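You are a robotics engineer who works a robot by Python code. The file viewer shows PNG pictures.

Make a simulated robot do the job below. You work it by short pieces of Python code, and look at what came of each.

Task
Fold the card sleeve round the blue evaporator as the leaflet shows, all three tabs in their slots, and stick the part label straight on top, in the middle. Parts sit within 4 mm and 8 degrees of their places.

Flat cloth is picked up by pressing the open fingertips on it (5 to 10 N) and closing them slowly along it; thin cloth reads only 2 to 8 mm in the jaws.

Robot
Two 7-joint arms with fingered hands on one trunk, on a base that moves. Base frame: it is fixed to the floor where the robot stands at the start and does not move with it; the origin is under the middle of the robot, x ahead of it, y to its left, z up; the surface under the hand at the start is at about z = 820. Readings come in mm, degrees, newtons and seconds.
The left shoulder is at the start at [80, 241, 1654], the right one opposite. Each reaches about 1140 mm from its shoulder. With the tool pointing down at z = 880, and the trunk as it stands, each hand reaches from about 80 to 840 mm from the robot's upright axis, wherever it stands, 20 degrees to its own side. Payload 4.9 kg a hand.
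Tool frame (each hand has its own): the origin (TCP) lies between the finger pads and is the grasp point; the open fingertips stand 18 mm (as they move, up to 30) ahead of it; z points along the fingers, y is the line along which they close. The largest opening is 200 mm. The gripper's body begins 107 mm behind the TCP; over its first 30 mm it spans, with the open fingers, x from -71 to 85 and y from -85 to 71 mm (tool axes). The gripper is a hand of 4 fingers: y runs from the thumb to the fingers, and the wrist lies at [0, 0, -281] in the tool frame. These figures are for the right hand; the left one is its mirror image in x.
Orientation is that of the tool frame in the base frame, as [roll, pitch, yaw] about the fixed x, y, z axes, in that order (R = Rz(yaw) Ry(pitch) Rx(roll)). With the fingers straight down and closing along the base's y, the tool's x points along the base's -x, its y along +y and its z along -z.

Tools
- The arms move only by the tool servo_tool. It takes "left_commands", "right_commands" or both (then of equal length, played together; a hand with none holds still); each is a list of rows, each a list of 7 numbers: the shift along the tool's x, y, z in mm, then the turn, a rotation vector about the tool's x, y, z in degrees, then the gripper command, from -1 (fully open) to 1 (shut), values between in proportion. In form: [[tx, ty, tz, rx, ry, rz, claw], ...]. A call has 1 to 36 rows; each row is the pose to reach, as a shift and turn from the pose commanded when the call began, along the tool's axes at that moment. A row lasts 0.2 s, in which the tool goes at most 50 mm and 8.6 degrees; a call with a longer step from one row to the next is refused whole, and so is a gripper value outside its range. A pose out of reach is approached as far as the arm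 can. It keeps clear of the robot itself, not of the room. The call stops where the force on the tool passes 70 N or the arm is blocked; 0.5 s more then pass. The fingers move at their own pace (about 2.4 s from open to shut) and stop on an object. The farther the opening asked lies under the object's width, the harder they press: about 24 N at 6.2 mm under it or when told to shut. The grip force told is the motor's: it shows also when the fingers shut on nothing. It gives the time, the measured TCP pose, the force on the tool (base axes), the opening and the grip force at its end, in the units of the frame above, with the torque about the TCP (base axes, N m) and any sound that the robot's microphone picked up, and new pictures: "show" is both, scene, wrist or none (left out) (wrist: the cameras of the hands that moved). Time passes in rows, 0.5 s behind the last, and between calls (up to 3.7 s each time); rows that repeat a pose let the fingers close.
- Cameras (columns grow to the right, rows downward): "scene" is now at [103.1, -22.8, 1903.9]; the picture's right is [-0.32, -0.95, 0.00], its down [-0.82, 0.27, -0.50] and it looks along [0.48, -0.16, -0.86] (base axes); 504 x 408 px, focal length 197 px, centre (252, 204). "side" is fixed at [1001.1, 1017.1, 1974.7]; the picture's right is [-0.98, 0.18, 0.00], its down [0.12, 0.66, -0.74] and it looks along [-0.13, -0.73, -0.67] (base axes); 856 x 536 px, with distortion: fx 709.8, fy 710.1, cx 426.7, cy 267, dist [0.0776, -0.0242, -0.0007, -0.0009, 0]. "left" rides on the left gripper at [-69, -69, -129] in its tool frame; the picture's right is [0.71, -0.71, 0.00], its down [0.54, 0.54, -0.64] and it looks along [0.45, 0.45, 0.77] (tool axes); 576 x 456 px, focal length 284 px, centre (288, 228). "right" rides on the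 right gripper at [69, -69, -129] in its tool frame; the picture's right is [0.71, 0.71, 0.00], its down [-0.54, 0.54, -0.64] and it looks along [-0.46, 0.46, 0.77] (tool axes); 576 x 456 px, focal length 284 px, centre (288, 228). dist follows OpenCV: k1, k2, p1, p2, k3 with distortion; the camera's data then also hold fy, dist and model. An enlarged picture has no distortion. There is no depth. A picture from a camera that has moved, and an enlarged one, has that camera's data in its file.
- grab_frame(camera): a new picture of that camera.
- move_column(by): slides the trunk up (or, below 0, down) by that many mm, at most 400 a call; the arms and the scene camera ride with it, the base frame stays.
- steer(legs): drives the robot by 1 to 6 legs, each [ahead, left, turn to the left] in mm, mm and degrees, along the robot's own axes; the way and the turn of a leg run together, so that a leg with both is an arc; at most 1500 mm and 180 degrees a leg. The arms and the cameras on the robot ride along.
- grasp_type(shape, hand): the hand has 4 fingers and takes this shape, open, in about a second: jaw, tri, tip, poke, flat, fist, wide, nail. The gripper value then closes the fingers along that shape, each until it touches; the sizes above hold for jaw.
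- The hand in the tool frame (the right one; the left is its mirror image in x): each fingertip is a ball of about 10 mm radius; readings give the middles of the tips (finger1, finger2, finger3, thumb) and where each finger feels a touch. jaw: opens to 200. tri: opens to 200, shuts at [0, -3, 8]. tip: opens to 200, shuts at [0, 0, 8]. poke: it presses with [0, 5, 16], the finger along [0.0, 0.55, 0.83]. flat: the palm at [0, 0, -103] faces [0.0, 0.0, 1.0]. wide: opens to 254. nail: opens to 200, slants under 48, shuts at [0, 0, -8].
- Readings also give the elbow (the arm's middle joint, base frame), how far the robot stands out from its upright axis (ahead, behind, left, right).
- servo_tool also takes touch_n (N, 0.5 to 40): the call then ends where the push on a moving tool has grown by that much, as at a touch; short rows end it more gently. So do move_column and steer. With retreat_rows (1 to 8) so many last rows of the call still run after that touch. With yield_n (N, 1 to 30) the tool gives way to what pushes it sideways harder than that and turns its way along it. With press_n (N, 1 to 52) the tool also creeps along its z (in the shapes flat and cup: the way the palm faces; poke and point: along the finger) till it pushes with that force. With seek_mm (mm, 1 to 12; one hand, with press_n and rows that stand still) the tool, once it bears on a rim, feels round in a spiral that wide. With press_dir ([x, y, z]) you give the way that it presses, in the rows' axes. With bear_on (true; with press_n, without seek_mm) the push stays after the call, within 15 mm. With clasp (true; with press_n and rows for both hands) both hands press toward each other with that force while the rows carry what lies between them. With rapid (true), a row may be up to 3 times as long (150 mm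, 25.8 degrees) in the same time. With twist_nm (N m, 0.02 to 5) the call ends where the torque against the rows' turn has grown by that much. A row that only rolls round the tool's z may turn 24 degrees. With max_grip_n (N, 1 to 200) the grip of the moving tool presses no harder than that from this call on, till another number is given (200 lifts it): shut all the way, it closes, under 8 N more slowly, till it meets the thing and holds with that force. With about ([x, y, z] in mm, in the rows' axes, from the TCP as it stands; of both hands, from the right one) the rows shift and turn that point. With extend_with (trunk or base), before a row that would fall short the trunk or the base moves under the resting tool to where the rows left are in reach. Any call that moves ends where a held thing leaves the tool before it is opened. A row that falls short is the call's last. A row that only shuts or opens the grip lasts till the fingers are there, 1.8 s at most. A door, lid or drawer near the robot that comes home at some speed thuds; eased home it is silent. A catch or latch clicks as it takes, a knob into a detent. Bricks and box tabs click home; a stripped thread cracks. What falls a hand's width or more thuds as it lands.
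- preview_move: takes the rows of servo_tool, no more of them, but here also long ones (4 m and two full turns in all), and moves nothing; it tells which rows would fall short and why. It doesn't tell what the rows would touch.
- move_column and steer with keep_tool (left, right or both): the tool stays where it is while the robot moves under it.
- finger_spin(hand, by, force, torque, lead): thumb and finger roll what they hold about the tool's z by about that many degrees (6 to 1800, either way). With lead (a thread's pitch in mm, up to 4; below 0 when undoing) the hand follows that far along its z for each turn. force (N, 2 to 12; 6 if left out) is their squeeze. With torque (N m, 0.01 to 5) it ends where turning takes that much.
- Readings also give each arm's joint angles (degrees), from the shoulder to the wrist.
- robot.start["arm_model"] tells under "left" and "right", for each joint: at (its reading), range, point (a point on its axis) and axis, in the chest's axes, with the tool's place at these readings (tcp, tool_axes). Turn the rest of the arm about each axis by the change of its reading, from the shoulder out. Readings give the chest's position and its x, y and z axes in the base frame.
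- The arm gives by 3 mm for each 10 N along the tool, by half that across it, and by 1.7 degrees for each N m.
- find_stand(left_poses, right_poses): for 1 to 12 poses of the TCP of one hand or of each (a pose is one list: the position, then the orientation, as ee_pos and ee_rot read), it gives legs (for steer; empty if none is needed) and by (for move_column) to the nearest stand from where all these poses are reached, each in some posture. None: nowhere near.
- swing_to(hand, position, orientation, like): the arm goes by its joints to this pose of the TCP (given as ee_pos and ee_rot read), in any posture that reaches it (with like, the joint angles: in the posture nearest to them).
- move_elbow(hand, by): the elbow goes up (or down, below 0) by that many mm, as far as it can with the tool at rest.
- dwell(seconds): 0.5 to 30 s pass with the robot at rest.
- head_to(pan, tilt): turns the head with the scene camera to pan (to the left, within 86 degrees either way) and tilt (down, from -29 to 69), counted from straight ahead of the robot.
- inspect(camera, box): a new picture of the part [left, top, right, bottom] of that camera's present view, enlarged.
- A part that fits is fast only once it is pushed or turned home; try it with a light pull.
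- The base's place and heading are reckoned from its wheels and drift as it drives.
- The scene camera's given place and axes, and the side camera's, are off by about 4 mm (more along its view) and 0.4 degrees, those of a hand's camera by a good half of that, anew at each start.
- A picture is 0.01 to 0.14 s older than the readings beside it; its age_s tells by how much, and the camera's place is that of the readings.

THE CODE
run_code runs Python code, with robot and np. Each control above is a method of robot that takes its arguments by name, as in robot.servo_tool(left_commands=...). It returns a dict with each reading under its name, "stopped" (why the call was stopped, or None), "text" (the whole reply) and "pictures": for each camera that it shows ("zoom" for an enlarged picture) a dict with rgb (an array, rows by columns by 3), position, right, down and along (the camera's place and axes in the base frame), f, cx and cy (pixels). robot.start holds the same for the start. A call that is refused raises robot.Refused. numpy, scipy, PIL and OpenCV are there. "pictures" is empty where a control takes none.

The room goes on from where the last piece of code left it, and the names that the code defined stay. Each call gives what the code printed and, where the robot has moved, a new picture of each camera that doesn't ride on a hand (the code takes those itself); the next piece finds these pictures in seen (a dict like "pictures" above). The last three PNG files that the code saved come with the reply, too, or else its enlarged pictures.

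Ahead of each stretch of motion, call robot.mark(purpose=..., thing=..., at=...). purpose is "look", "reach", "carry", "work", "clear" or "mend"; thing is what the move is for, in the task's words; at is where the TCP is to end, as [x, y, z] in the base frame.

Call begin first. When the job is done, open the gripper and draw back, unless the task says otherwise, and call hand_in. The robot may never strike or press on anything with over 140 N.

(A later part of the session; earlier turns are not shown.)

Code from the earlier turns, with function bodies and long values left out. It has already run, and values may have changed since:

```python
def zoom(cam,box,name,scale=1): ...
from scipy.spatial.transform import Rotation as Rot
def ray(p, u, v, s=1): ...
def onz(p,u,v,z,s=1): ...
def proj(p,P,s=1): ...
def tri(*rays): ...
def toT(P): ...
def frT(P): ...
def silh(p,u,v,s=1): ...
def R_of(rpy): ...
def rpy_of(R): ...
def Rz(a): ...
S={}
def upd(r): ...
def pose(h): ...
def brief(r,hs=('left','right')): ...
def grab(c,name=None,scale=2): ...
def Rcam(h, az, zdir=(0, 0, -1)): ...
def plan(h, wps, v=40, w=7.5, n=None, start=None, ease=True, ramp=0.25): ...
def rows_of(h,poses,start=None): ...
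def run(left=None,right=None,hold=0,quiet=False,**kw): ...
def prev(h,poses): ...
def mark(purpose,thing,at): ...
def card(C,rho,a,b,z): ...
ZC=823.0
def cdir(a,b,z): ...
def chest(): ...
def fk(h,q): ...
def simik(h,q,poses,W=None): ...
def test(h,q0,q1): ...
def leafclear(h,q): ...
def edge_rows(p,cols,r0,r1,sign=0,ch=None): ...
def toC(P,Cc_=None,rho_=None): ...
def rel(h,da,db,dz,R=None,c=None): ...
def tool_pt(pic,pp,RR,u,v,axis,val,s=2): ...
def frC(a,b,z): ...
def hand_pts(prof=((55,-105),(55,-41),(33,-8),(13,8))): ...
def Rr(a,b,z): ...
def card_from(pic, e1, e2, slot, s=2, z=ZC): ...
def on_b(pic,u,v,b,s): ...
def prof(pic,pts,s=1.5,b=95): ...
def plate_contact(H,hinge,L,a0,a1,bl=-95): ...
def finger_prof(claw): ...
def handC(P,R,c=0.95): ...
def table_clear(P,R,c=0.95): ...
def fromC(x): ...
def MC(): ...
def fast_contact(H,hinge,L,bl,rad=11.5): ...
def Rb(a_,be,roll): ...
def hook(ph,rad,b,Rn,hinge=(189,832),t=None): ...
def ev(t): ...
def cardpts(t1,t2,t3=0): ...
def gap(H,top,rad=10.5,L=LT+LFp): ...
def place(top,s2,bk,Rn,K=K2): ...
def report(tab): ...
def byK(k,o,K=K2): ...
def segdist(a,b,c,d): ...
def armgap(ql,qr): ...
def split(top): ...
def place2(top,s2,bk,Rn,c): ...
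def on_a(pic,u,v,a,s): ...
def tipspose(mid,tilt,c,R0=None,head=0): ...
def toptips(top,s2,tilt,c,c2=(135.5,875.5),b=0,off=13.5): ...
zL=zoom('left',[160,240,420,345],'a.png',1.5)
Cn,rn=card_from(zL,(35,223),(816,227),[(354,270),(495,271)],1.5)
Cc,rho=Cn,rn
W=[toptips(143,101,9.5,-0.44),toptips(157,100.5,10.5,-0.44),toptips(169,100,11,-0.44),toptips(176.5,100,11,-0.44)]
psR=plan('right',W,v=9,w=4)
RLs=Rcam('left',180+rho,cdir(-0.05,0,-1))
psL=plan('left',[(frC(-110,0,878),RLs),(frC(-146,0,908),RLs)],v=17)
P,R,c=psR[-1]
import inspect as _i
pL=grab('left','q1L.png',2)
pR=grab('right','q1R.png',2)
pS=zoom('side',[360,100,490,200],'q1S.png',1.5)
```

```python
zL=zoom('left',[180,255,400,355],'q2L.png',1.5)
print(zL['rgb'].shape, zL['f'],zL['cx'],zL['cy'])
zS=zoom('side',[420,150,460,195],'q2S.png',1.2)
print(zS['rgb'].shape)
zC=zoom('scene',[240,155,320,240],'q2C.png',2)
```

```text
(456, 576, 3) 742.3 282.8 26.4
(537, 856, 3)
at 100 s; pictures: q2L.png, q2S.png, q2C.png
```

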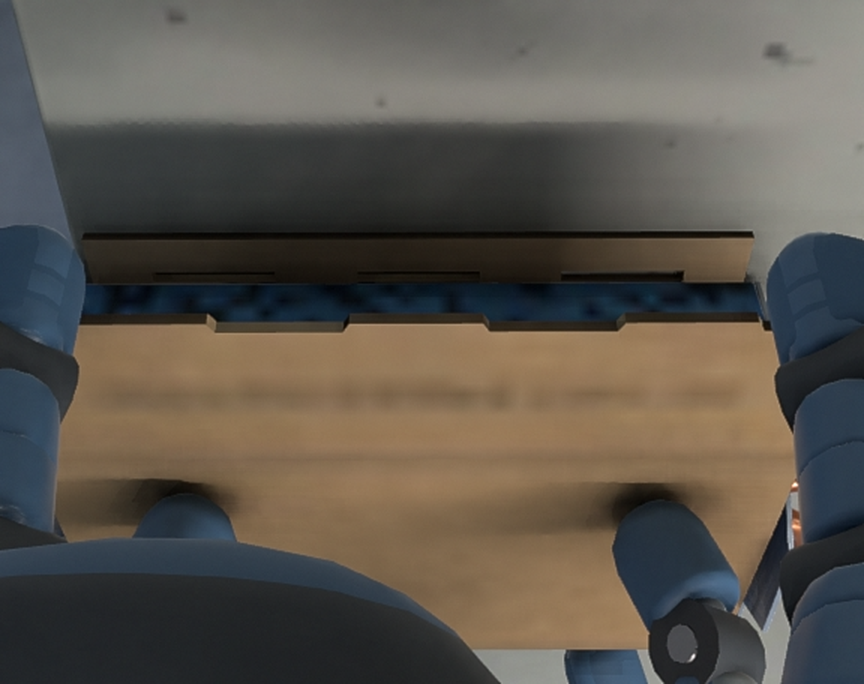

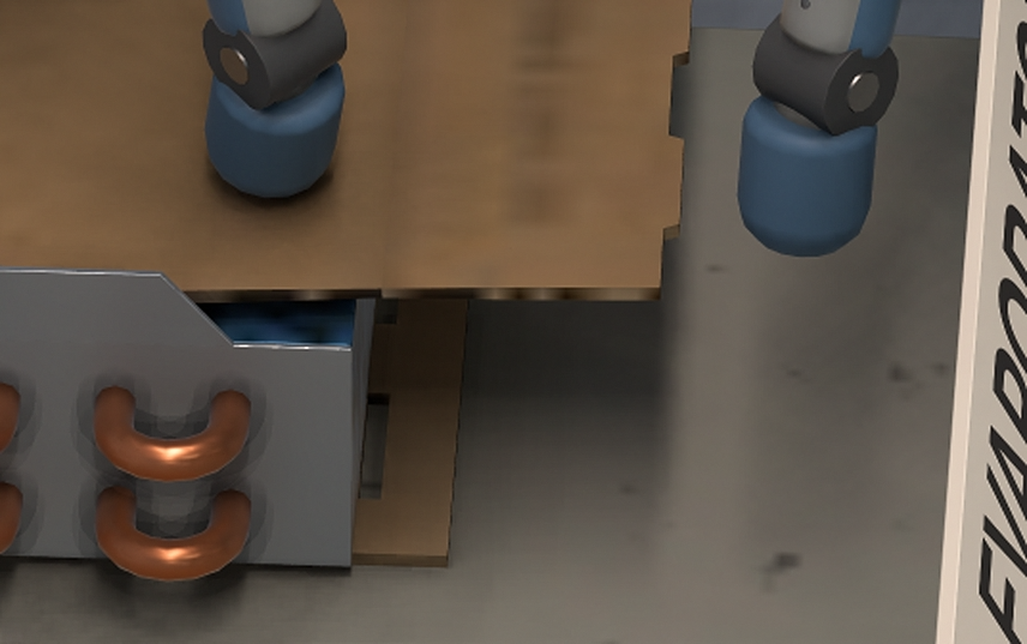

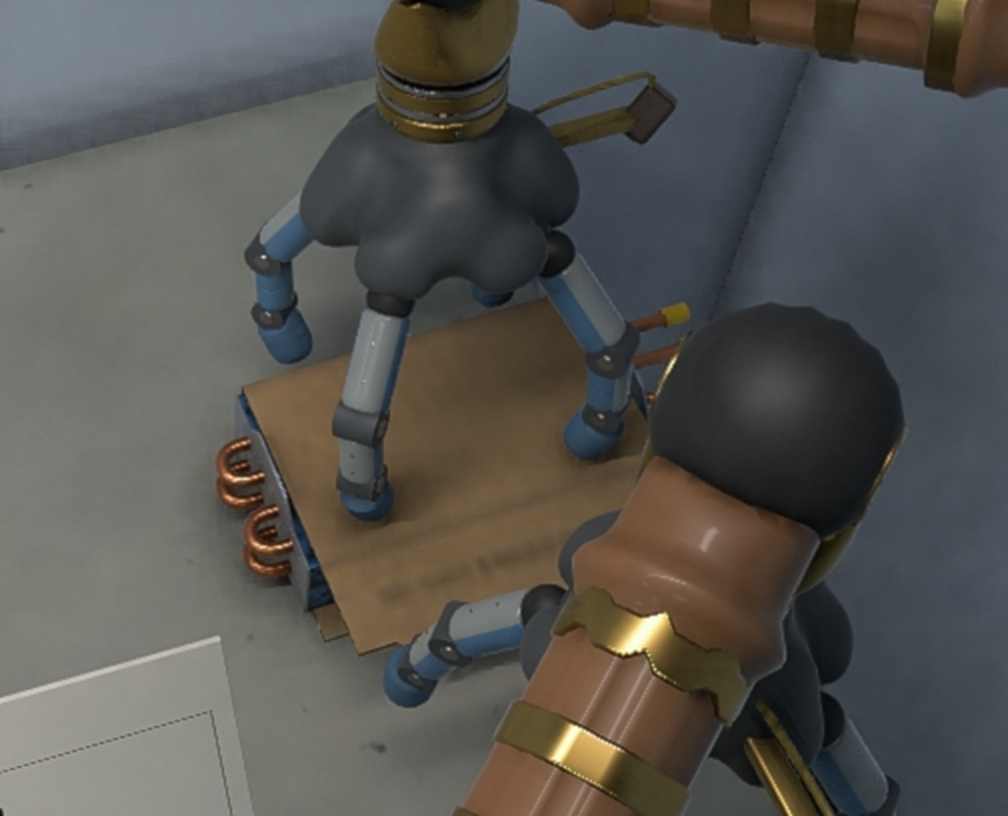

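```python
np.set_printoptions(precision=1,suppress=True)
Cn,rn=card_from(zL,(83,241),(753,238),[(358,273),(480,272)],s=1.5)
print(Cn,rn,Cc,rho)
for q in [(83,241),(753,238),(561,273),(684,272),(358,273),(480,272),(155,275),(275,274)]:
    print(q,toC(onz(zL,*q,823,1.5)))
# flap points by two views
print('side: left corners')
for nm,q in dict(strip_top=(447,555),strip_bot=(447,566),c3top=(381,289),c3bot=(381,297),flapend_top=(660,288),flapend_bot=(659,298)).items():
    print(nm,on_b(zS,*q,95,1.2))
print('slot', [toC(onz(zS,*q,823,1.2)) for q in [(381,498),(389,394),(367,394)]])
print('tab',on_b(zS,680,226,76,1.2),on_b(zS,683,140,43,1.2),on_b(zS,664,229,76,1.2))
for z in (880,884,888,892):
    print(z,[toC(onz(zL,*q,z,1.5)) for q in [(207,323),(349,323),(485,322),(624,322),(759,321),(215,332),(343,331),(772,330)]])
for k in S:
    if 'finger' in k or 'tip' in k: print(k,S[k])
```

```text
[ 876.1 -476.1  823. ] 0.5491554280552674 [ 875.  -475.1  823. ] 0.2637382464456385
(83, 241) [  1.6 -97.3 823. ]
(753, 238) [  0.7  94.3 823. ]
(561, 273) [ 15.5  40.5 823. ]
(684, 272) [ 15.2  76.6 823. ]
(358, 273) [ 15.4 -19.2 823. ]
(480, 272) [ 15.1  16.7 823. ]
(155, 275) [ 16.2 -78.8 823. ]
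(275, 274) [ 15.8 -43.6 823. ]
side: left corners
strip_top [ -2.2  95.  808.3]
strip_bot [ -2.2  95.  805.7]
c3top [ 10.9  95.  869.7]
c3bot [ 10.9  95.  867.9]
flapend_top [-42.2  95.  872.4]
flapend_bot [-42.1  95.  870.1]
slot [array([ 10.6,  97.5, 823. ]), array([ 11.2,  62.6, 823. ]), array([ 15.5,  62.9, 823. ])]
tab [-45.2  76.  873.8] [-44.4  43.  871.5] [-42.1  76.  873. ]
880 [array([-33.5, -49.1, 880. ]), array([-33.4, -17. , 880. ]), array([-33.7,  13.8, 880. ]), array([-33.6,  45.2, 880. ]), array([-33.9,  75.8, 880. ]), array([-30.3, -47.7, 880. ]), array([-30.6, -18.5, 880. ]), array([-30.7,  79.4, 880. ])]
884 [array([-38.5, -47.9, 884. ]), array([-38.4, -16.6, 884. ]), array([-38.7,  13.4, 884. ]), array([-38.6,  44.1, 884. ]), array([-38.9,  73.9, 884. ]), array([-35.4, -46.5, 884. ]), array([-35.7, -18.1, 884. ]), array([-35.8,  77.4, 884. ])]
888 [array([-43.5, -46.7, 888. ]), array([-43.4, -16.2, 888. ]), array([-43.7,  13. , 888. ]), array([-43.7,  43. , 888. ]), array([-43.9,  72. , 888. ]), array([-40.5, -45.4, 888. ]), array([-40.8, -17.6, 888. ]), array([-40.9,  75.4, 888. ])]
892 [array([-48.5, -45.6, 892. ]), array([-48.5, -15.8, 892. ]), array([-48.7,  12.7, 892. ]), array([-48.7,  41.8, 892. ]), array([-49. ,  70.1, 892. ]), array([-45.6, -44.2, 892. ]), array([-45.9, -17.2, 892. ]), array([-46. ,  73.4, 892. ])]
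left_fingertips [[-111.1, -0.2, 8.0], [-0.3, 110.4, 7.9], [110.4, 0.8, 7.7], [0.6, -109.7, 7.7]]
right_fingertips [[83.1, -0.4, 9.0], [0.1, 80.9, 8.0], [-81.8, 0.1, 7.9], [-0.2, -80.7, 7.8]]
at 100 s; pictures: none, as the robot has not moved
```

```python
Cc=np.array([876.1,-476.1,823.]); rho=0.5
def tipsC(h):
    p,R=pose(h); return np.array([toC(p+R@np.array(t)) for t in S[h+'_fingertips']])
print('R tips',tipsC('right')); print('L tips',tipsC('left'))
print('TCP',toC(pose('right')[0]),toC(pose('left')[0]))
print('cam R',toC(pR['position']),'cam L',toC(pL['position']))
for q in [(358,0),(393,185),(440,400),(480,597)]:
    print(q,toC(onz(pR,*q,877.5,2)))
for q in [(885,543),(1128,72),(1150,5)]:
    print(q,toC(onz(pR,*q,887,2)))
for q in [(783,553),(800,470)]:
    print('c3',q,toC(onz(pR,*q,884,2)))
# tip silhouettes
def raydist(pic,q,P,s):
    o,d=ray(pic,*q,s);w=P-o;return np.linalg.norm(w-(w@d)*d)
p,R=pose('right');T4=[p+R@np.array(t) for t in S['right_fingertips']]
for t in T4: print(toC(t),proj(pR,t,2),[round(raydist(pR,q,t,2),1) for q in [(367,185),(443,540),(786,190),(706,540)]])
print('side c2 top',on_b(pS,337,571,95,1.5),'c1',on_b(pS,331,706,95,1.5),'c3',on_b(pS,690,566,95,1.5),'strip',on_b(pS,727,715,95,1.5),'evap back top',on_b(pS,341,587,102,1.5),'evap front top',on_b(pS,672,599,102,1.5),'evap back bot',on_b(pS,346,709,102,1.5),on_b(pS,671,719,102,1.5))
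z2=zoom('side',[385,150,425,195],'q3S.png',1.2)
```

```text
R tips [[ 36.1 -55.8 894.5]
 [ 38.5  60.3 895.6]
 [151.3  60.3 873.3]
 [149.8 -54.6 873.2]]
L tips [[-225.4  -76.5  903.1]
 [ -69.   -76.8  895.7]
 [ -67.9   79.   896.4]
 [-223.4   79.9  903.9]]
TCP [ 95.7   2.7 892.1] [-146.2    1.7  907.6]
cam R [ 119.6  -95.2 1016.2] cam L [-238.1    1.4 1041.9]
(358, 0) [133.  -92.2 877.5]
(393, 185) [133.5 -60.5 877.5]
(440, 400) [132.6  -3.4 877.5]
(480, 597) [132.3  89.8 877.5]
(885, 543) [-35.3  86.1 887. ]
(1128, 72) [-35.2 -77.2 887. ]
(1150, 5) [-31.9 -89.3 887. ]
c3 (783, 553) [  9.1  85.4 884. ]
c3 (800, 470) [ 13.9  39.1 884. ]
[ 36.1 -55.8 894.5] [835.  200.4] [np.float64(100.2), np.float64(113.4), np.float64(11.1), np.float64(82.2)]
[ 38.5  60.3 895.6] [737.6 544.8] [np.float64(158.5), np.float64(102.6), np.float64(114.7), np.float64(11.1)]
[151.3  60.3 873.3] [416.1 546.6] [np.float64(116.8), np.float64(9.6), np.float64(158.5), np.float64(101.4)]
[149.8 -54.6 873.2] [326.  212.5] [np.float64(11.2), np.float64(79.1), np.float64(98.8), np.float64(110.4)]
side c2 top [130.   95.  860.8] c1 [134.2  95.  804.5] c3 [  9.8  95.  868.1] strip [ -3.2  95.  807. ] evap back top [128.  102.  859.2] evap front top [ 15.4 102.  859.3] evap back bot [128.1 102.  808.5] [ 15.7 102.  809.5]
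at 100 s; pictures: q3S.png
```

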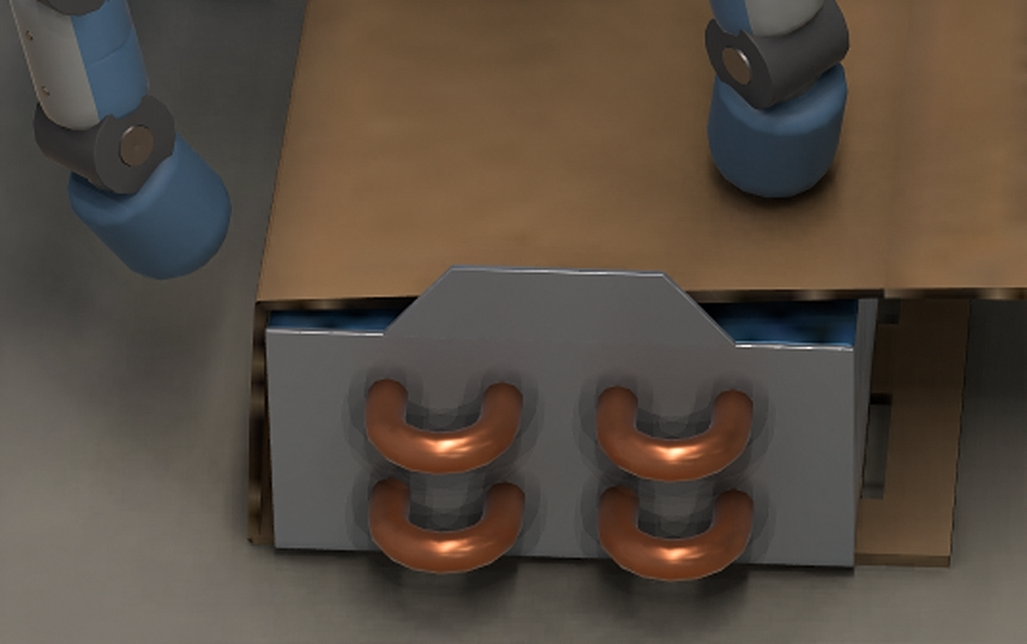

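```python
KL=np.array([55.05,55.6,7.8])
def lt(a,z,tilt,b=0.5):
    t=np.radians(tilt);Rn=Rcam('left',180+rho,cdir(-np.sin(t),0,-np.cos(t)))
    return (toT(fromC([a,b,z])-Rn@KL),Rn,-1)
def arc(psi,d,c3=(14,876),off=12.5):
    s,c=np.sin(np.radians(psi)),np.cos(np.radians(psi))
    return c3[0]-d*c-off*s,c3[1]-d*s+off*c
w0=lt(-68.5,896,3);print(w0[0],toT(pose('left')[0]),np.degrees(Rot.from_matrix(w0[1].T@pose('left')[1]).magnitude()))
wps=[lt(-55,904,3),lt(-39,903,3),lt(-32.5,892,3),lt(*arc(15,46),2.6),lt(*arc(30,46),2.2),lt(*arc(45,46),1.8),lt(*arc(58,46),1.4),lt(*arc(67,45,c3=(15,876)),1.0)]
PL=plan('left',wps,v=8,w=3,ramp=0.2)
print(len(PL))
for p,R,c in PL: print(toC(p+R@KL),end=' ')
qs=simik('left',S['left_joint angles'],PL);print();print(qs[-1],[round(leafclear('left',q)) for q in qs[::4]],armgap(qs[-1],S['right_joint angles']))
prev('left',PL)
```

```text
[ 663.7 -477.1  907.9] [ 663.7 -476.3  907.6] 0.35017263097244855
17
[-67.6   1.1 896.9] [-65.1   0.9 899.2] [-60.5   0.7 902.5] [-53.    0.5 904. ] [-45.1   0.5 903.7] [-37.5   0.5 902.2] [-33.2   0.5 895.6] [-32.7   0.5 888. ] [-33.5   0.5 880.4] [-33.5   0.5 872.8] [-32.4   0.5 865.3] [-30.2   0.5 858. ] [-26.7   0.5 851.2] [-22.5   0.5 845.1] [-18.1   0.5 841.5] [-15.1   0.5 839.9] [-14.1   0.5 839.5] 
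Traceback (most recent call last):
  File "code70", line 14, in <module>
    qs=simik('left',S['left_joint angles'],PL);print();print(qs[-1],[round(leafclear('left',q)) for q in qs[::4]],armgap(qs[-1],S['right_joint angles']))
                                                                     ~~~~~^^^^^^^^^^^^^^^^^^^^^
TypeError: type tuple doesn't define __round__ method
at 100 s; pictures: none, as the robot has not moved
```

```python
print(qs[-1],[leafclear('left',q) for q in qs[::4]],armgap(qs[-1],S['right_joint angles']))
prev('left',PL)
```

```text
[-83.6  27.7  37.9  76.6 -15.9 -99.4   2.3] [(array([261.5, 160.6, 184.6]), array([ 424. , -161.4, 1100.3])), (array([255. , 151.8, 184.8]), array([ 434.9, -171.7, 1107.4])), (array([250.3, 138. , 184.6]), array([ 440. , -170.1, 1107. ])), (array([247.3, 127.2, 184.6]), array([ 441.9, -165.5, 1104.4])), (array([243.3, 119.4, 184.9]), array([ 447.4, -167. , 1106. ]))] 168
every row is in reach
left fingertips at the last pose, as now bent (base frame): [[478.0, -698.0, 842.0], [629.0, -736.0, 839.0], [668.0, -587.0, 838.0], [517.0, -547.0, 841.0]]
at 100 s; pictures: scene, side
```

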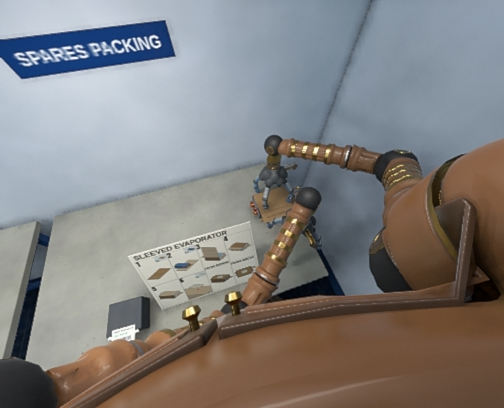

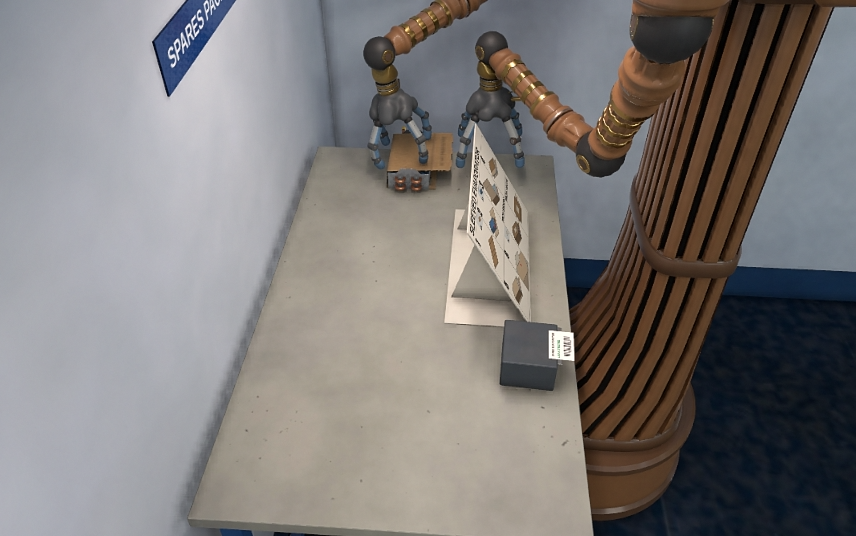

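```python
mark('work','front flap of the card sleeve',toT(PL[-1][0]))
r=run(left=PL)
brief(r,['right'])
print(r['text'])
print('L',tipsC('left'));print('R',tipsC('right'))
zL=zoom('left',[170,200,410,345],'q4L.png',1.6)
zS=zoom('side',[375,130,475,200],'q4S.png',1.4)
```

```text
t 103.6 stopped None
left T [ 717.2 -476.8  848.4] z [-0.02, 0.0, -1.0] F [-2.1  1.1  2.1] M [0.0, -0.17, 0.14] open 199.1 grip 0.1 elbow [ 445.9 -160.8 1104. ] wrist [ 722.  -477.5 1129.4] q [-84.5, 27.2, 38.1, 77.7, -15.8, -99.8, 2.6]
left_touch [None, [6.0, 118.6, 16.3], [116.8, 6.7, 17.3], None]
t 103.6 stopped None
right T [ 905.7 -472.9  891.6] z [-0.19, 0.0, -0.98] F [ 0.2  0.1 -0.4] M [0.0, 0.01, -0.03] open 143.5 grip 0.0 elbow [ 644.4 -727.2 1276.3] wrist [ 959.4 -474.  1167.4] q [56.7, 63.6, -106.3, 94.4, 69.5, -85.3, -91.9]
time_s: 103.6
left_ee_pos: [573.8, -642.2, 848.4]
left_ee_rot: [-179.2, 0.6, 30.7]
left_wrist_force: [-1.8, 1.6, 2.1]
left_moment: [0.0, -0.17, 0.14]
left_opening: 199.1
left_grasp_force: 0.1
left_shape: jaw
left_fingertips: [[-111.1, -0.2, 8.0], [-0.2, 110.0, 8.3], [108.4, 0.4, 9.0], [0.6, -109.7, 7.7]]
left_touch: [-, [6.0, 118.6, 16.3], [116.8, 6.7, 17.3], -]
left_joint angles: [-84.5, 27.2, 38.1, 77.7, -15.8, -99.8, 2.6]
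left_elbow: [391.0, -268.0, 1104.0]
right_ee_pos: [757.3, -685.9, 891.6]
right_ee_rot: [172.0, -7.6, -149.1]
right_wrist_force: [0.2, 0.0, -0.4]
right_moment: [0.0, 0.01, -0.03]
right_opening: 143.5
right_grasp_force: 0.0
right_shape: jaw
right_fingertips: [[80.5, 0.3, 8.2], [-0.8, 81.6, 8.3], [-81.8, 0.1, 7.9], [-0.2, -80.7, 7.8]]
right_joint angles: [56.7, 63.6, -106.3, 94.4, 69.5, -85.3, -91.9]
right_elbow: [440.3, -866.2, 1276.3]
left joints allow a turn about the tool's z of: [190.0, -200.0]
trunk travel left (down, up): [-504.0, 336.0]
robot x, y, heading: [265.3, -245.9, -15.2]
stands out: [704.0, 300.0, 329.0, 640.0]
chest position: [267.6, -252.3, 1486.5]
chest axes: [[0.9664, -0.257, -0.003], [0.257, 0.9664, 0.0028], [0.0022, -0.0035, 1.0]]
head pan, tilt: [-18.4, 59.6]
L [[-171.9  -77.5  841.6]
 [ -15.5  -77.5  838.6]
 [ -15.7   76.8  838.3]
 [-169.7   78.9  842.2]]
R [[ 37.7 -53.2 894.2]
 [ 38.8  61.8 894.6]
 [151.6  60.4 873. ]
 [150.  -54.4 872.8]]
at 104 s; pictures: scene, side, q4L.png, q4S.png
```

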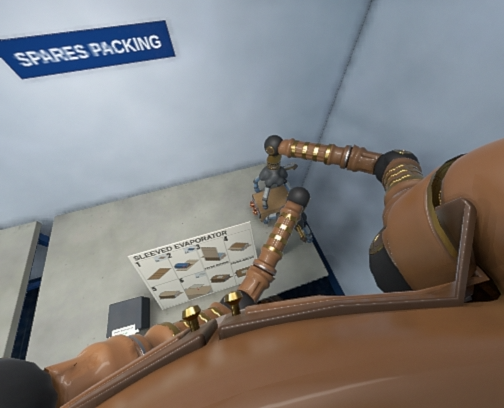

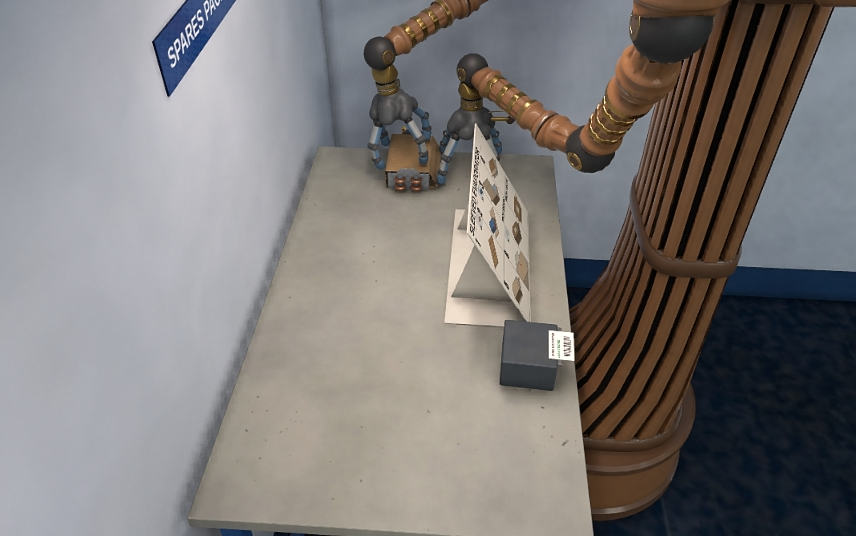

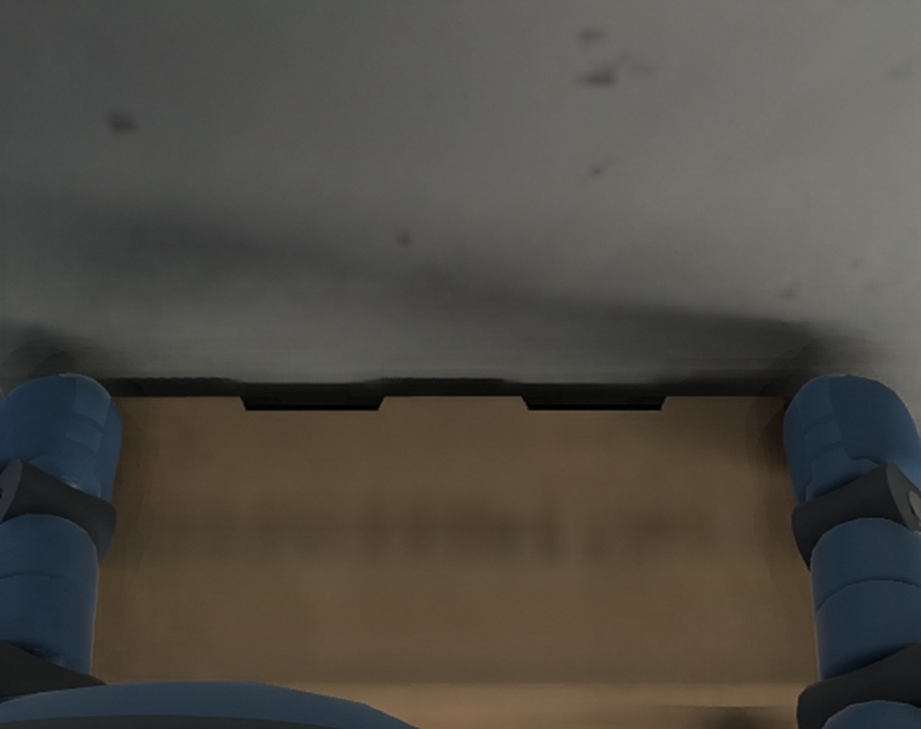

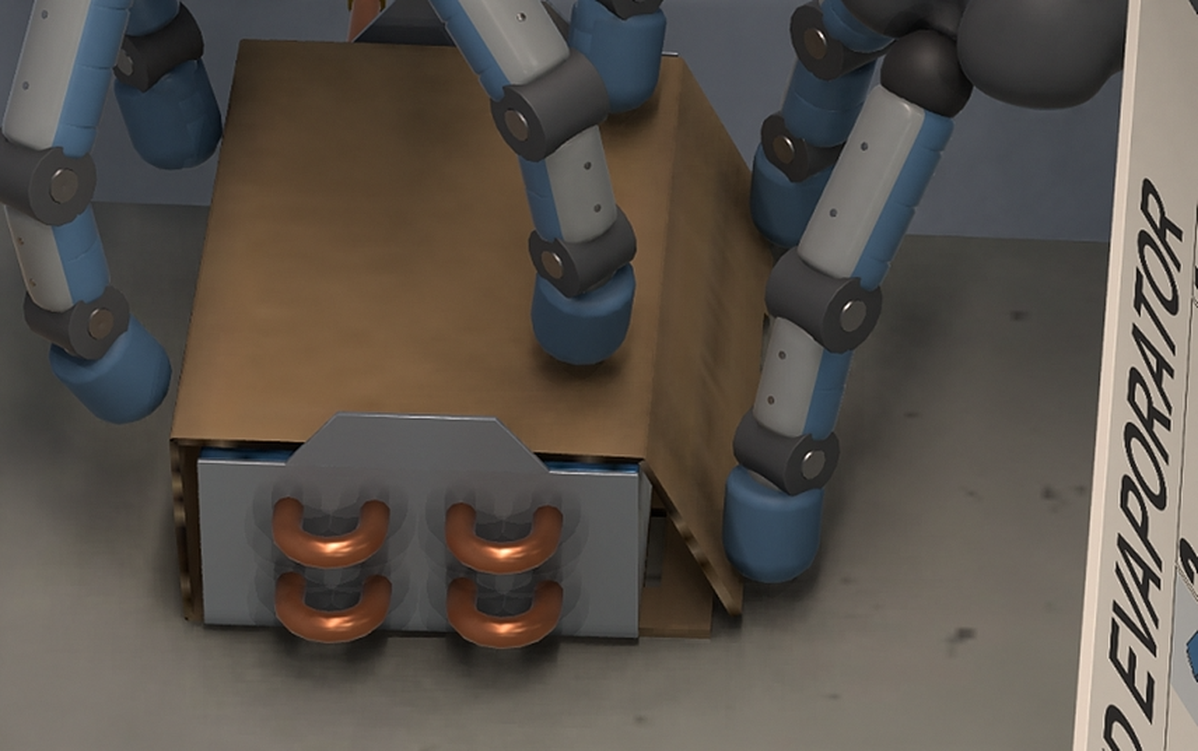

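```python
offS=np.array([3.2,0,14.7])
for nm,q in dict(c2top=(171,437),c1=(182,617),c3top=(645,456),flapend_out=(742,613),flapend_in=(731,618),strip_top=(711,625),strip_bot=(710,637)).items():
    print(nm,on_b(zS,*q,95,1.4)+offS)
for nm,q in dict(ebt=(198,459),eft=(639,473),ebb=(204,622),efb=(638,637)).items():
    print(nm,on_b(zS,*q,102,1.4)+offS)
for z in (823,825,827,829):
    print(z,[toC(onz(zL,*q,z,1.6)) for q in [(239,397),(384,397),(522,396),(667,396),(245,410),(379,410),(662,410)]])
z2=zoom('side',[420,165,452,197],'q5S.png',1.2)
pR=grab('right','q5R.png',2)
```

```text
c2top [139.   95.  876.1]
c1 [138.3  95.  819.9]
c3top [ 17.7  95.  875.6]
flapend_out [ -7.6  95.  827.9]
flapend_in [ -4.8  95.  826.2]
strip_top [  0.4  95.  823.7]
strip_bot [  0.6  95.  819.9]
ebt [131.4 102.  874.5]
eft [ 18.8 102.  875.2]
ebb [131.7 102.  823.7]
efb [ 18.9 102.  824.1]
823 [array([ -5.5, -46.4, 823. ]), array([ -5.4, -14.6, 823. ]), array([ -5.6,  15.6, 823. ]), array([ -5.5,  47.4, 823. ]), array([ -1.1, -45.6, 823. ]), array([ -1. , -15.9, 823. ]), array([ -0.8,  46.9, 823. ])]
825 [array([ -7.8, -45.8, 825. ]), array([ -7.7, -14.4, 825. ]), array([ -8. ,  15.5, 825. ]), array([ -7.9,  46.8, 825. ]), array([ -3.5, -45. , 825. ]), array([ -3.4, -15.7, 825. ]), array([ -3.3,  46.3, 825. ])]
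827 [array([-10.2, -45.2, 827. ]), array([-10.1, -14.2, 827. ]), array([-10.3,  15.3, 827. ]), array([-10.2,  46.2, 827. ]), array([ -5.9, -44.4, 827. ]), array([ -5.8, -15.5, 827. ]), array([ -5.7,  45.7, 827. ])]
829 [array([-12.5, -44.6, 829. ]), array([-12.4, -14. , 829. ]), array([-12.7,  15.1, 829. ]), array([-12.6,  45.6, 829. ]), array([ -8.3, -43.8, 829. ]), array([ -8.2, -15.3, 829. ]), array([ -8.1,  45.1, 829. ])]
at 104 s; pictures: q5S.png, q5R.png
```

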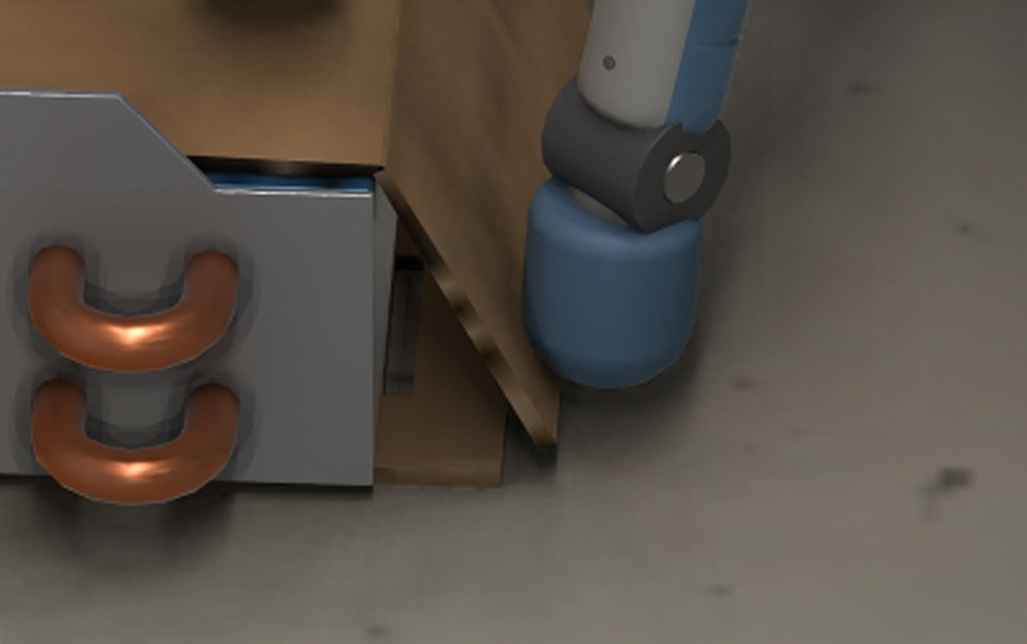

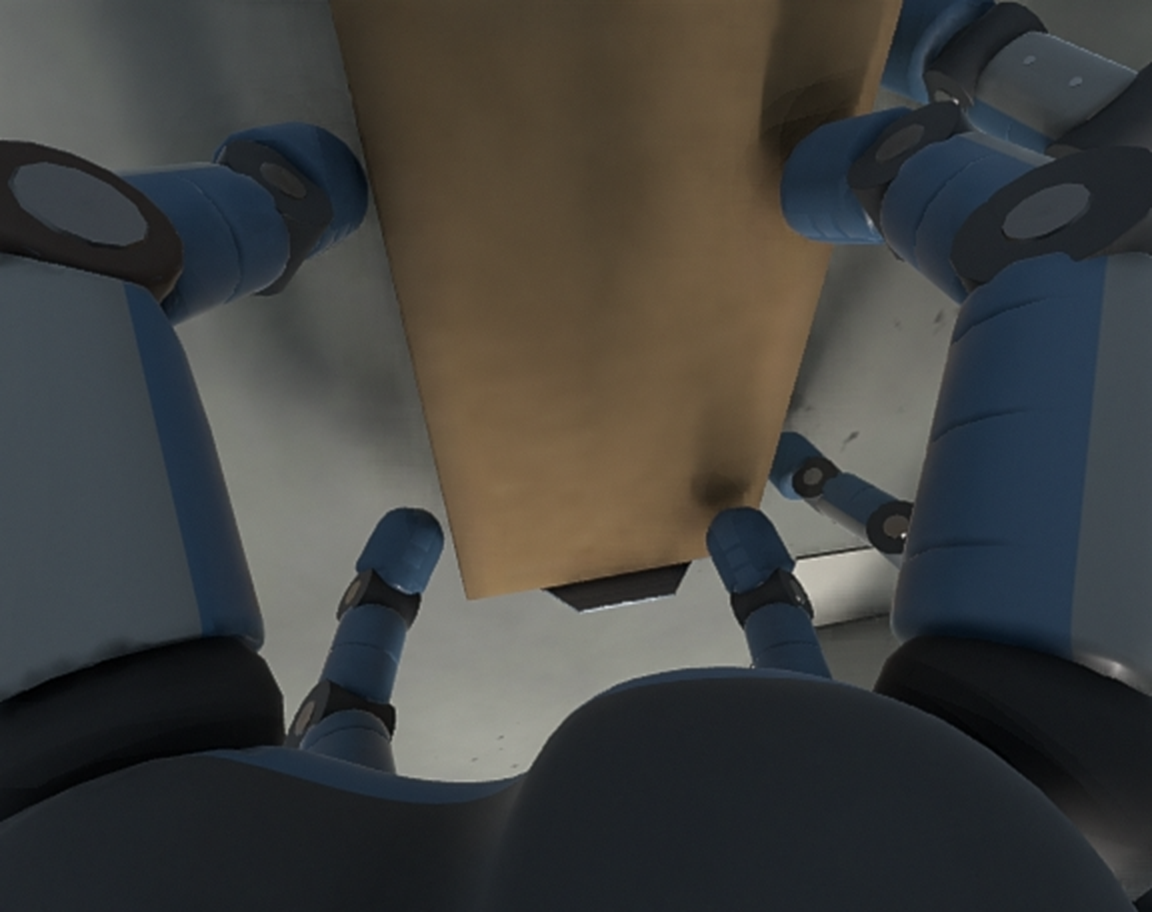

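```python
wps=[lt(-10.5,842.5,0.8),lt(-6.0,849,0.5)]
PL=plan('left',wps,v=3,w=3,ease=False)
print(len(PL))
mark('work','front flap of the card sleeve',toT(PL[-1][0]))
r=run(left=PL,hold=1)
brief(r,['right']);print(r.get('right_touch'))
print('L',tipsC('left'));print('R',tipsC('right'))
zL=zoom('left',[170,200,410,345],'q6L.png',1.6)
zS=zoom('side',[375,130,475,200],'q6S.png',1.4)
```

```text
5
t 105.3 stopped None
left T [ 723.6 -475.5  856.8] z [-0.01, -0.0, -1.0] F [-3.3 -1.1  0.5] M [0.04, 0.02, -0.03] open 199.2 grip 0.1 elbow [ 450.8 -163.9 1106.4] wrist [ 727.8 -475.5 1137.8] q [-83.7, 27.6, 37.8, 78.2, -16.2, -100.5, 1.9]
left_touch [None, [5.5, 117.9, 16.1], [117.7, 5.8, 16.4], None]
right_touch [None, None, [-76.1, 6.7, 8.7], [6.0, -75.2, 9.0]]
t 105.3 stopped None
right T [ 906.1 -473.   891.6] z [-0.19, 0.01, -0.98] F [ 1.9  0.5 -0.5] M [-0.01, -0.01, 0.03] open 143.7 grip 0.1 elbow [ 644.4 -727.2 1276.3] wrist [ 960.5 -474.7 1167.3] q [56.7, 63.6, -106.3, 94.4, 69.4, -85.3, -91.9]
[None, None, [-76.1, 6.7, 8.7], [6.0, -75.2, 9.0]]
L [[-165.2  -76.4  850. ]
 [  -9.2  -75.6  846. ]
 [  -8.1   79.5  846.5]
 [-163.4   80.   850.2]]
R [[ 38.1 -53.4 894.2]
 [ 39.   61.6 894.9]
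 [151.8  60.4 873. ]
 [151.3 -55.5 872.4]]
at 105 s; pictures: scene, side, q6L.png, q6S.png
```

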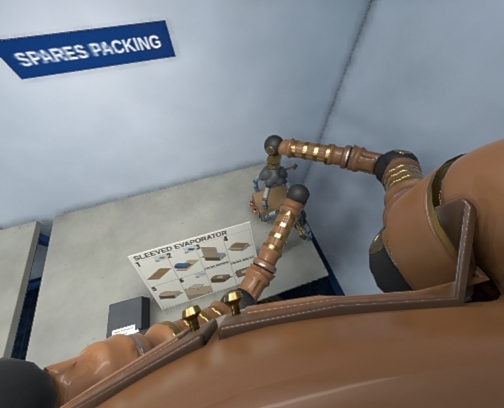

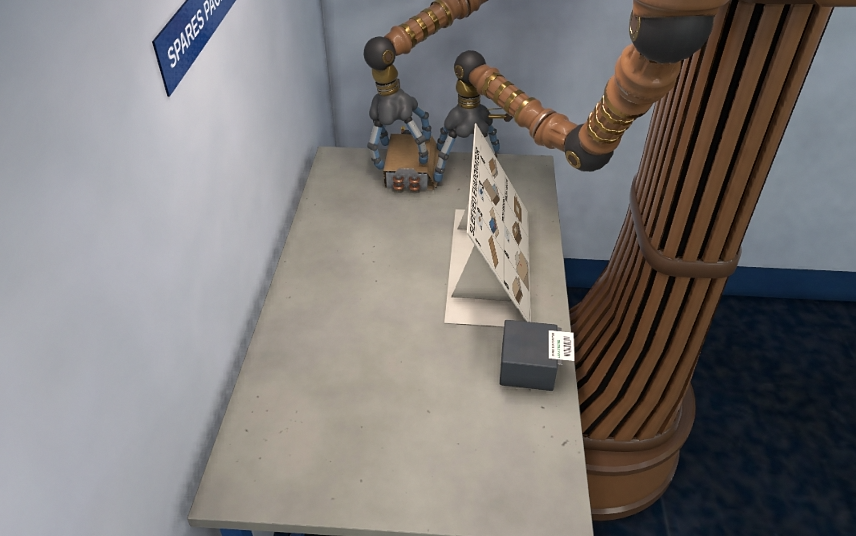

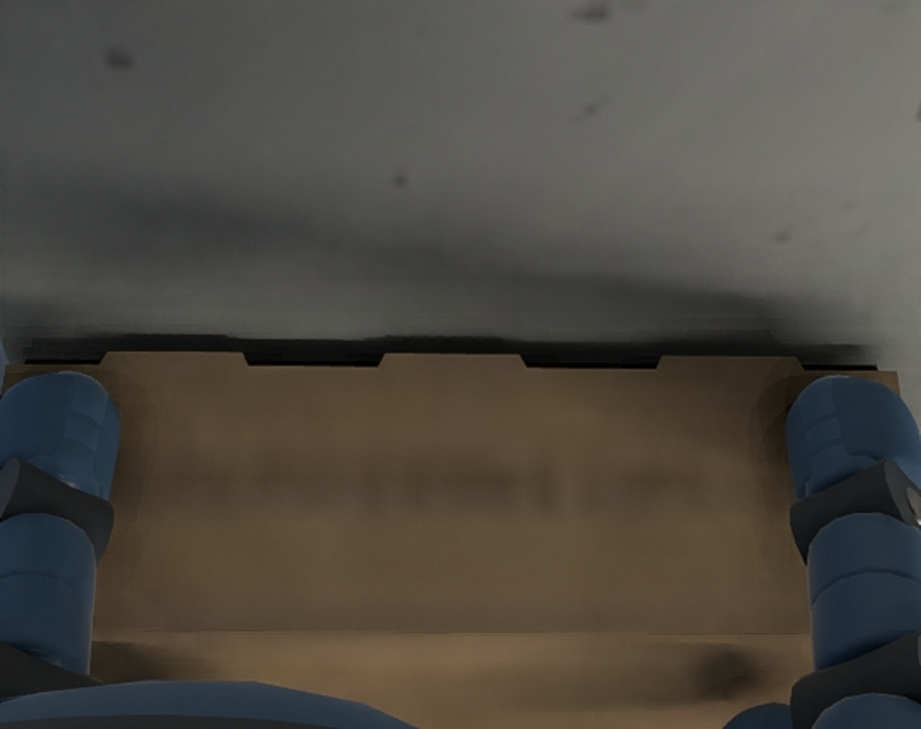

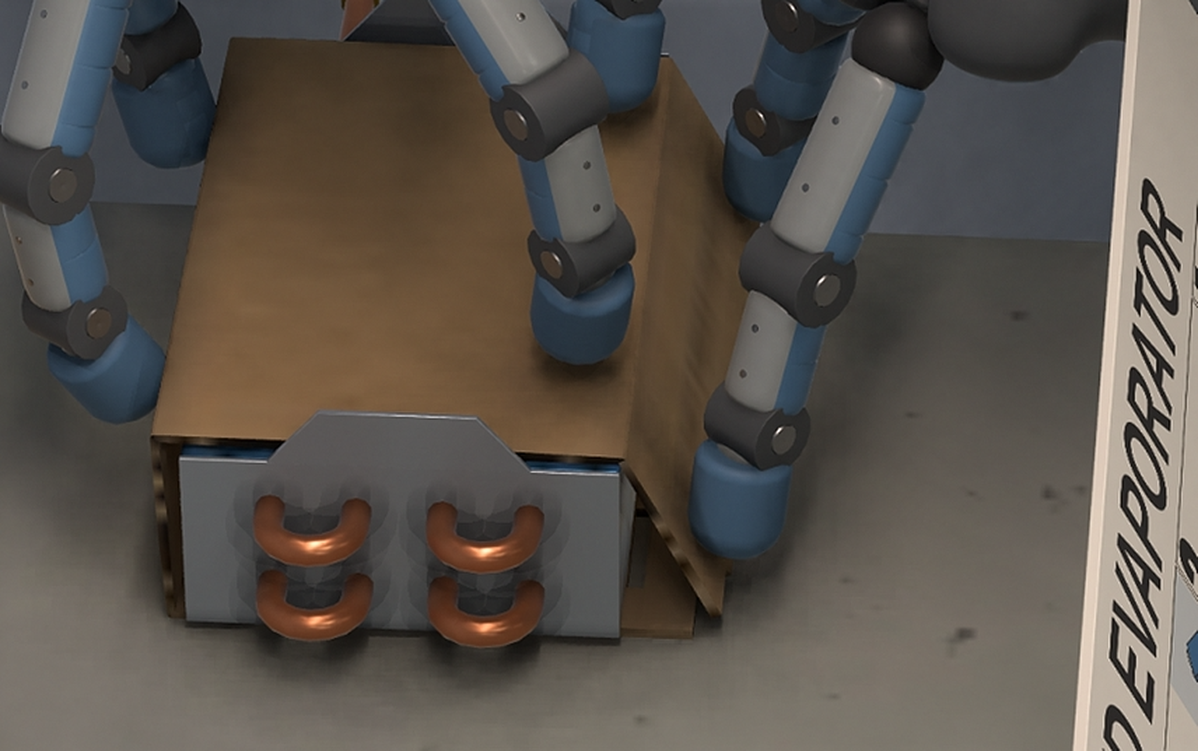

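```python
for nm,q in dict(c2top=(152,435),c1=(166,614),c3top=(624,458),flapend_out=(722,613),flapend_in=(711,618),strip_top=(694,626),strip_bot=(693,638)).items():
    print(nm,on_b(zS,*q,95,1.4)+offS)
for nm,q in dict(ebt=(180,457),eft=(620,474),ebb=(186,622),efb=(620,637)).items():
    print(nm,on_b(zS,*q,102,1.4)+offS)
for z in (823,825,827):
    print(z,[toC(onz(zL,*q,z,1.6)) for q in [(106,351),(243,352),(384,353),(520,354),(661,356),(797,357),(8,365),(897,371)]])
for z in (820,823):
    print('strip',z,[toC(onz(zL,*q,z,1.6)) for q in [(25,359),(300,360),(600,363),(877,365)]])
z2=zoom('side',[418,165,450,197],'q7S.png',1.2)
z3=zoom('left',[260,255,320,285],'q7L.png',1.5)
r=robot.dwell(seconds=0.5) if False else None
```

```text
c2top [143.9  95.  876.5]
c1 [142.5  95.  820.7]
c3top [ 23.   95.  874.8]
flapend_out [ -2.4  95.  827.7]
flapend_in [  0.4  95.  825.9]
strip_top [  4.8  95.  823.2]
strip_bot [  5.1  95.  819.4]
ebt [136.  102.  874.9]
eft [ 23.6 102.  874.7]
ebb [136.4 102.  823.4]
efb [ 23.6 102.  823.9]
823 [array([ -4.7, -74. , 823. ]), array([ -4.4, -44. , 823. ]), array([ -4. , -13.1, 823. ]), array([ -3.7,  16.8, 823. ]), array([ -3. ,  47.8, 823. ]), array([ -2.6,  77.8, 823. ]), array([ -0.2, -96.6, 823. ]), array([  2., 101., 823.])]
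825 [array([ -6.9, -73. , 825. ]), array([ -6.5, -43.4, 825. ]), array([ -6.2, -12.9, 825. ]), array([ -5.8,  16.6, 825. ]), array([ -5.2,  47.3, 825. ]), array([ -4.8,  76.9, 825. ]), array([ -2.5, -95.4, 825. ]), array([ -0.2,  99.8, 825. ])]
827 [array([ -9.1, -72.1, 827. ]), array([ -8.7, -42.9, 827. ]), array([ -8.4, -12.7, 827. ]), array([ -8. ,  16.4, 827. ]), array([ -7.3,  46.7, 827. ]), array([ -7.,  76., 827.]), array([ -4.7, -94.2, 827. ]), array([ -2.5,  98.6, 827. ])]
strip 820 [array([  1.1, -94.1, 820. ]), array([  1.5, -32.4, 820. ]), array([  2.6,  35.2, 820. ]), array([  3.4,  97.8, 820. ])]
strip 823 [array([ -2.2, -92.4, 823. ]), array([ -1.8, -31.7, 823. ]), array([ -0.7,  34.6, 823. ]), array([  0. ,  96.1, 823. ])]
at 105 s; pictures: q7S.png, q7L.png
```

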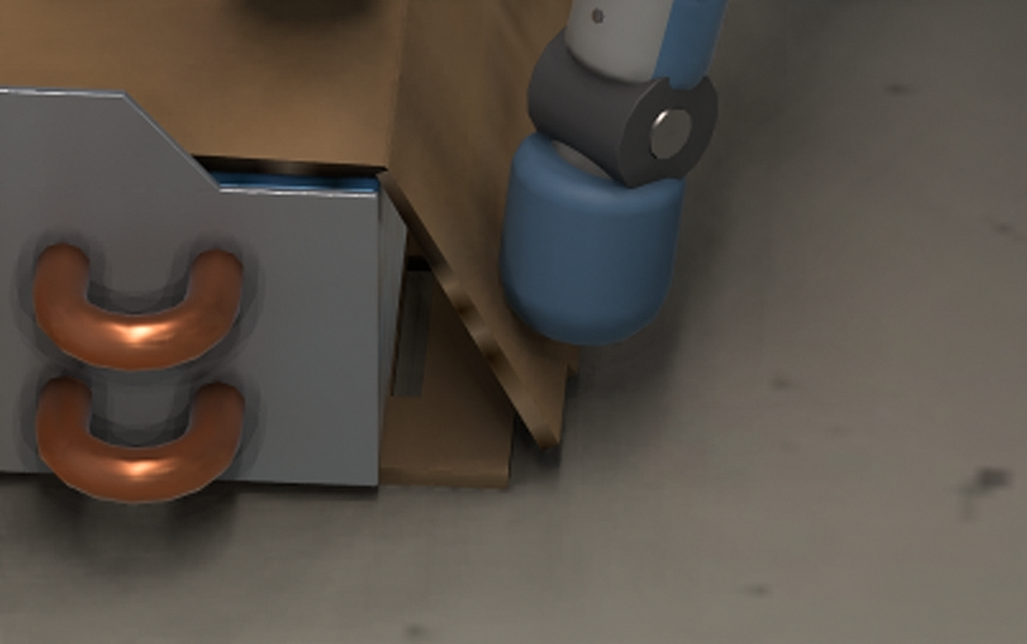

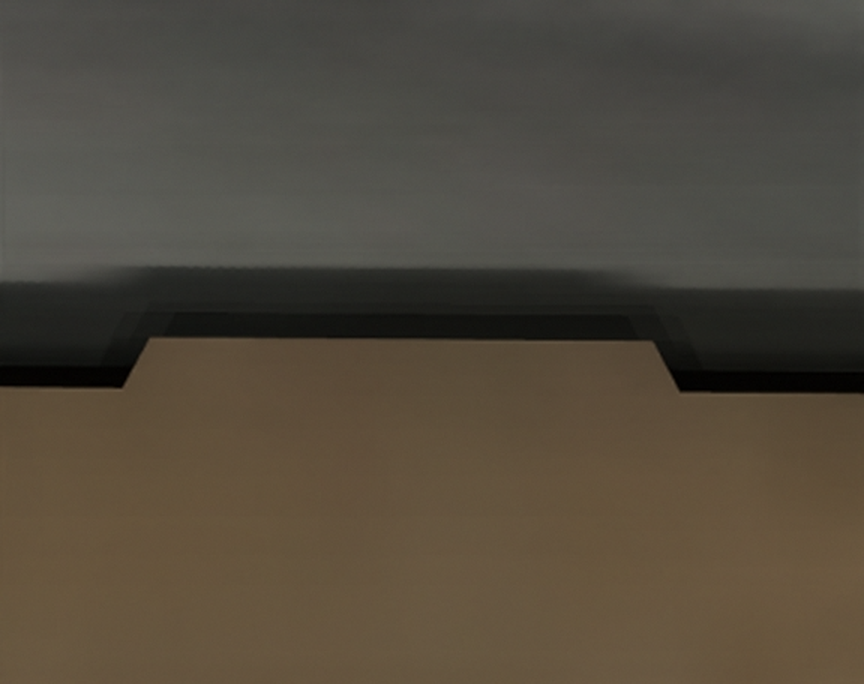

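```python
PL=plan('left',[rel('left',5.5,-0.5,5),rel('left',10.5,-1,12.5)],v=2.6,w=3,ease=False)
print(len(PL))
mark('work','front flap of the card sleeve',toT(PL[-1][0]))
r=run(left=PL,hold=2)
brief(r,['right']);print(r.get('right_touch'))
print('L',tipsC('left'));print('R',tipsC('right'))
zL=zoom('left',[170,200,410,345],'q8L.png',1.6)
zS=zoom('side',[375,130,475,200],'q8S.png',1.4)
```

```text
7
t 107.6 stopped None
left T [ 735.5 -476.6  870. ] z [-0.02, 0.0, -1.0] F [-5.1 -0.3  0.2] M [0.03, 0.07, -0.09] open 198.7 grip 0.0 elbow [ 456.  -174.3 1111.7] wrist [ 740.3 -477.3 1151. ] q [-82.5, 28.8, 37.4, 78.2, -16.7, -101.6, 1.0]
left_mean force [-4.73, 1.07, 0.37]
left_touch [None, [5.9, 116.3, 15.1], [117.7, 4.2, 16.0], None]
right_mean force [3.39, -0.87, -0.71]
right_touch [None, None, [-76.4, 5.5, 8.6], [5.9, -75.9, 8.7]]
t 107.6 stopped None
right T [ 906.9 -473.3  890.7] z [-0.19, 0.01, -0.98] F [ 3.  -0.  -0.4] M [-0.06, -0.07, 0.05] open 143.7 grip 0.0 elbow [ 644.4 -727.2 1276.3] wrist [ 960.9 -474.7 1166.5] q [56.7, 63.6, -106.3, 94.4, 69.4, -85.3, -91.9]
[None, None, [-76.4, 5.5, 8.6], [5.9, -75.9, 8.7]]
L [[-153.7  -77.2  863.2]
 [   2.2  -76.7  860.7]
 [   2.6   77.1  861.1]
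 [-151.3   79.2  863.8]]
R [[ 38.9 -53.7 893.3]
 [ 39.8  61.3 893.8]
 [152.7  60.1 872.1]
 [152.2 -55.9 871.7]]
at 108 s; pictures: scene, side, q8L.png, q8S.png
```

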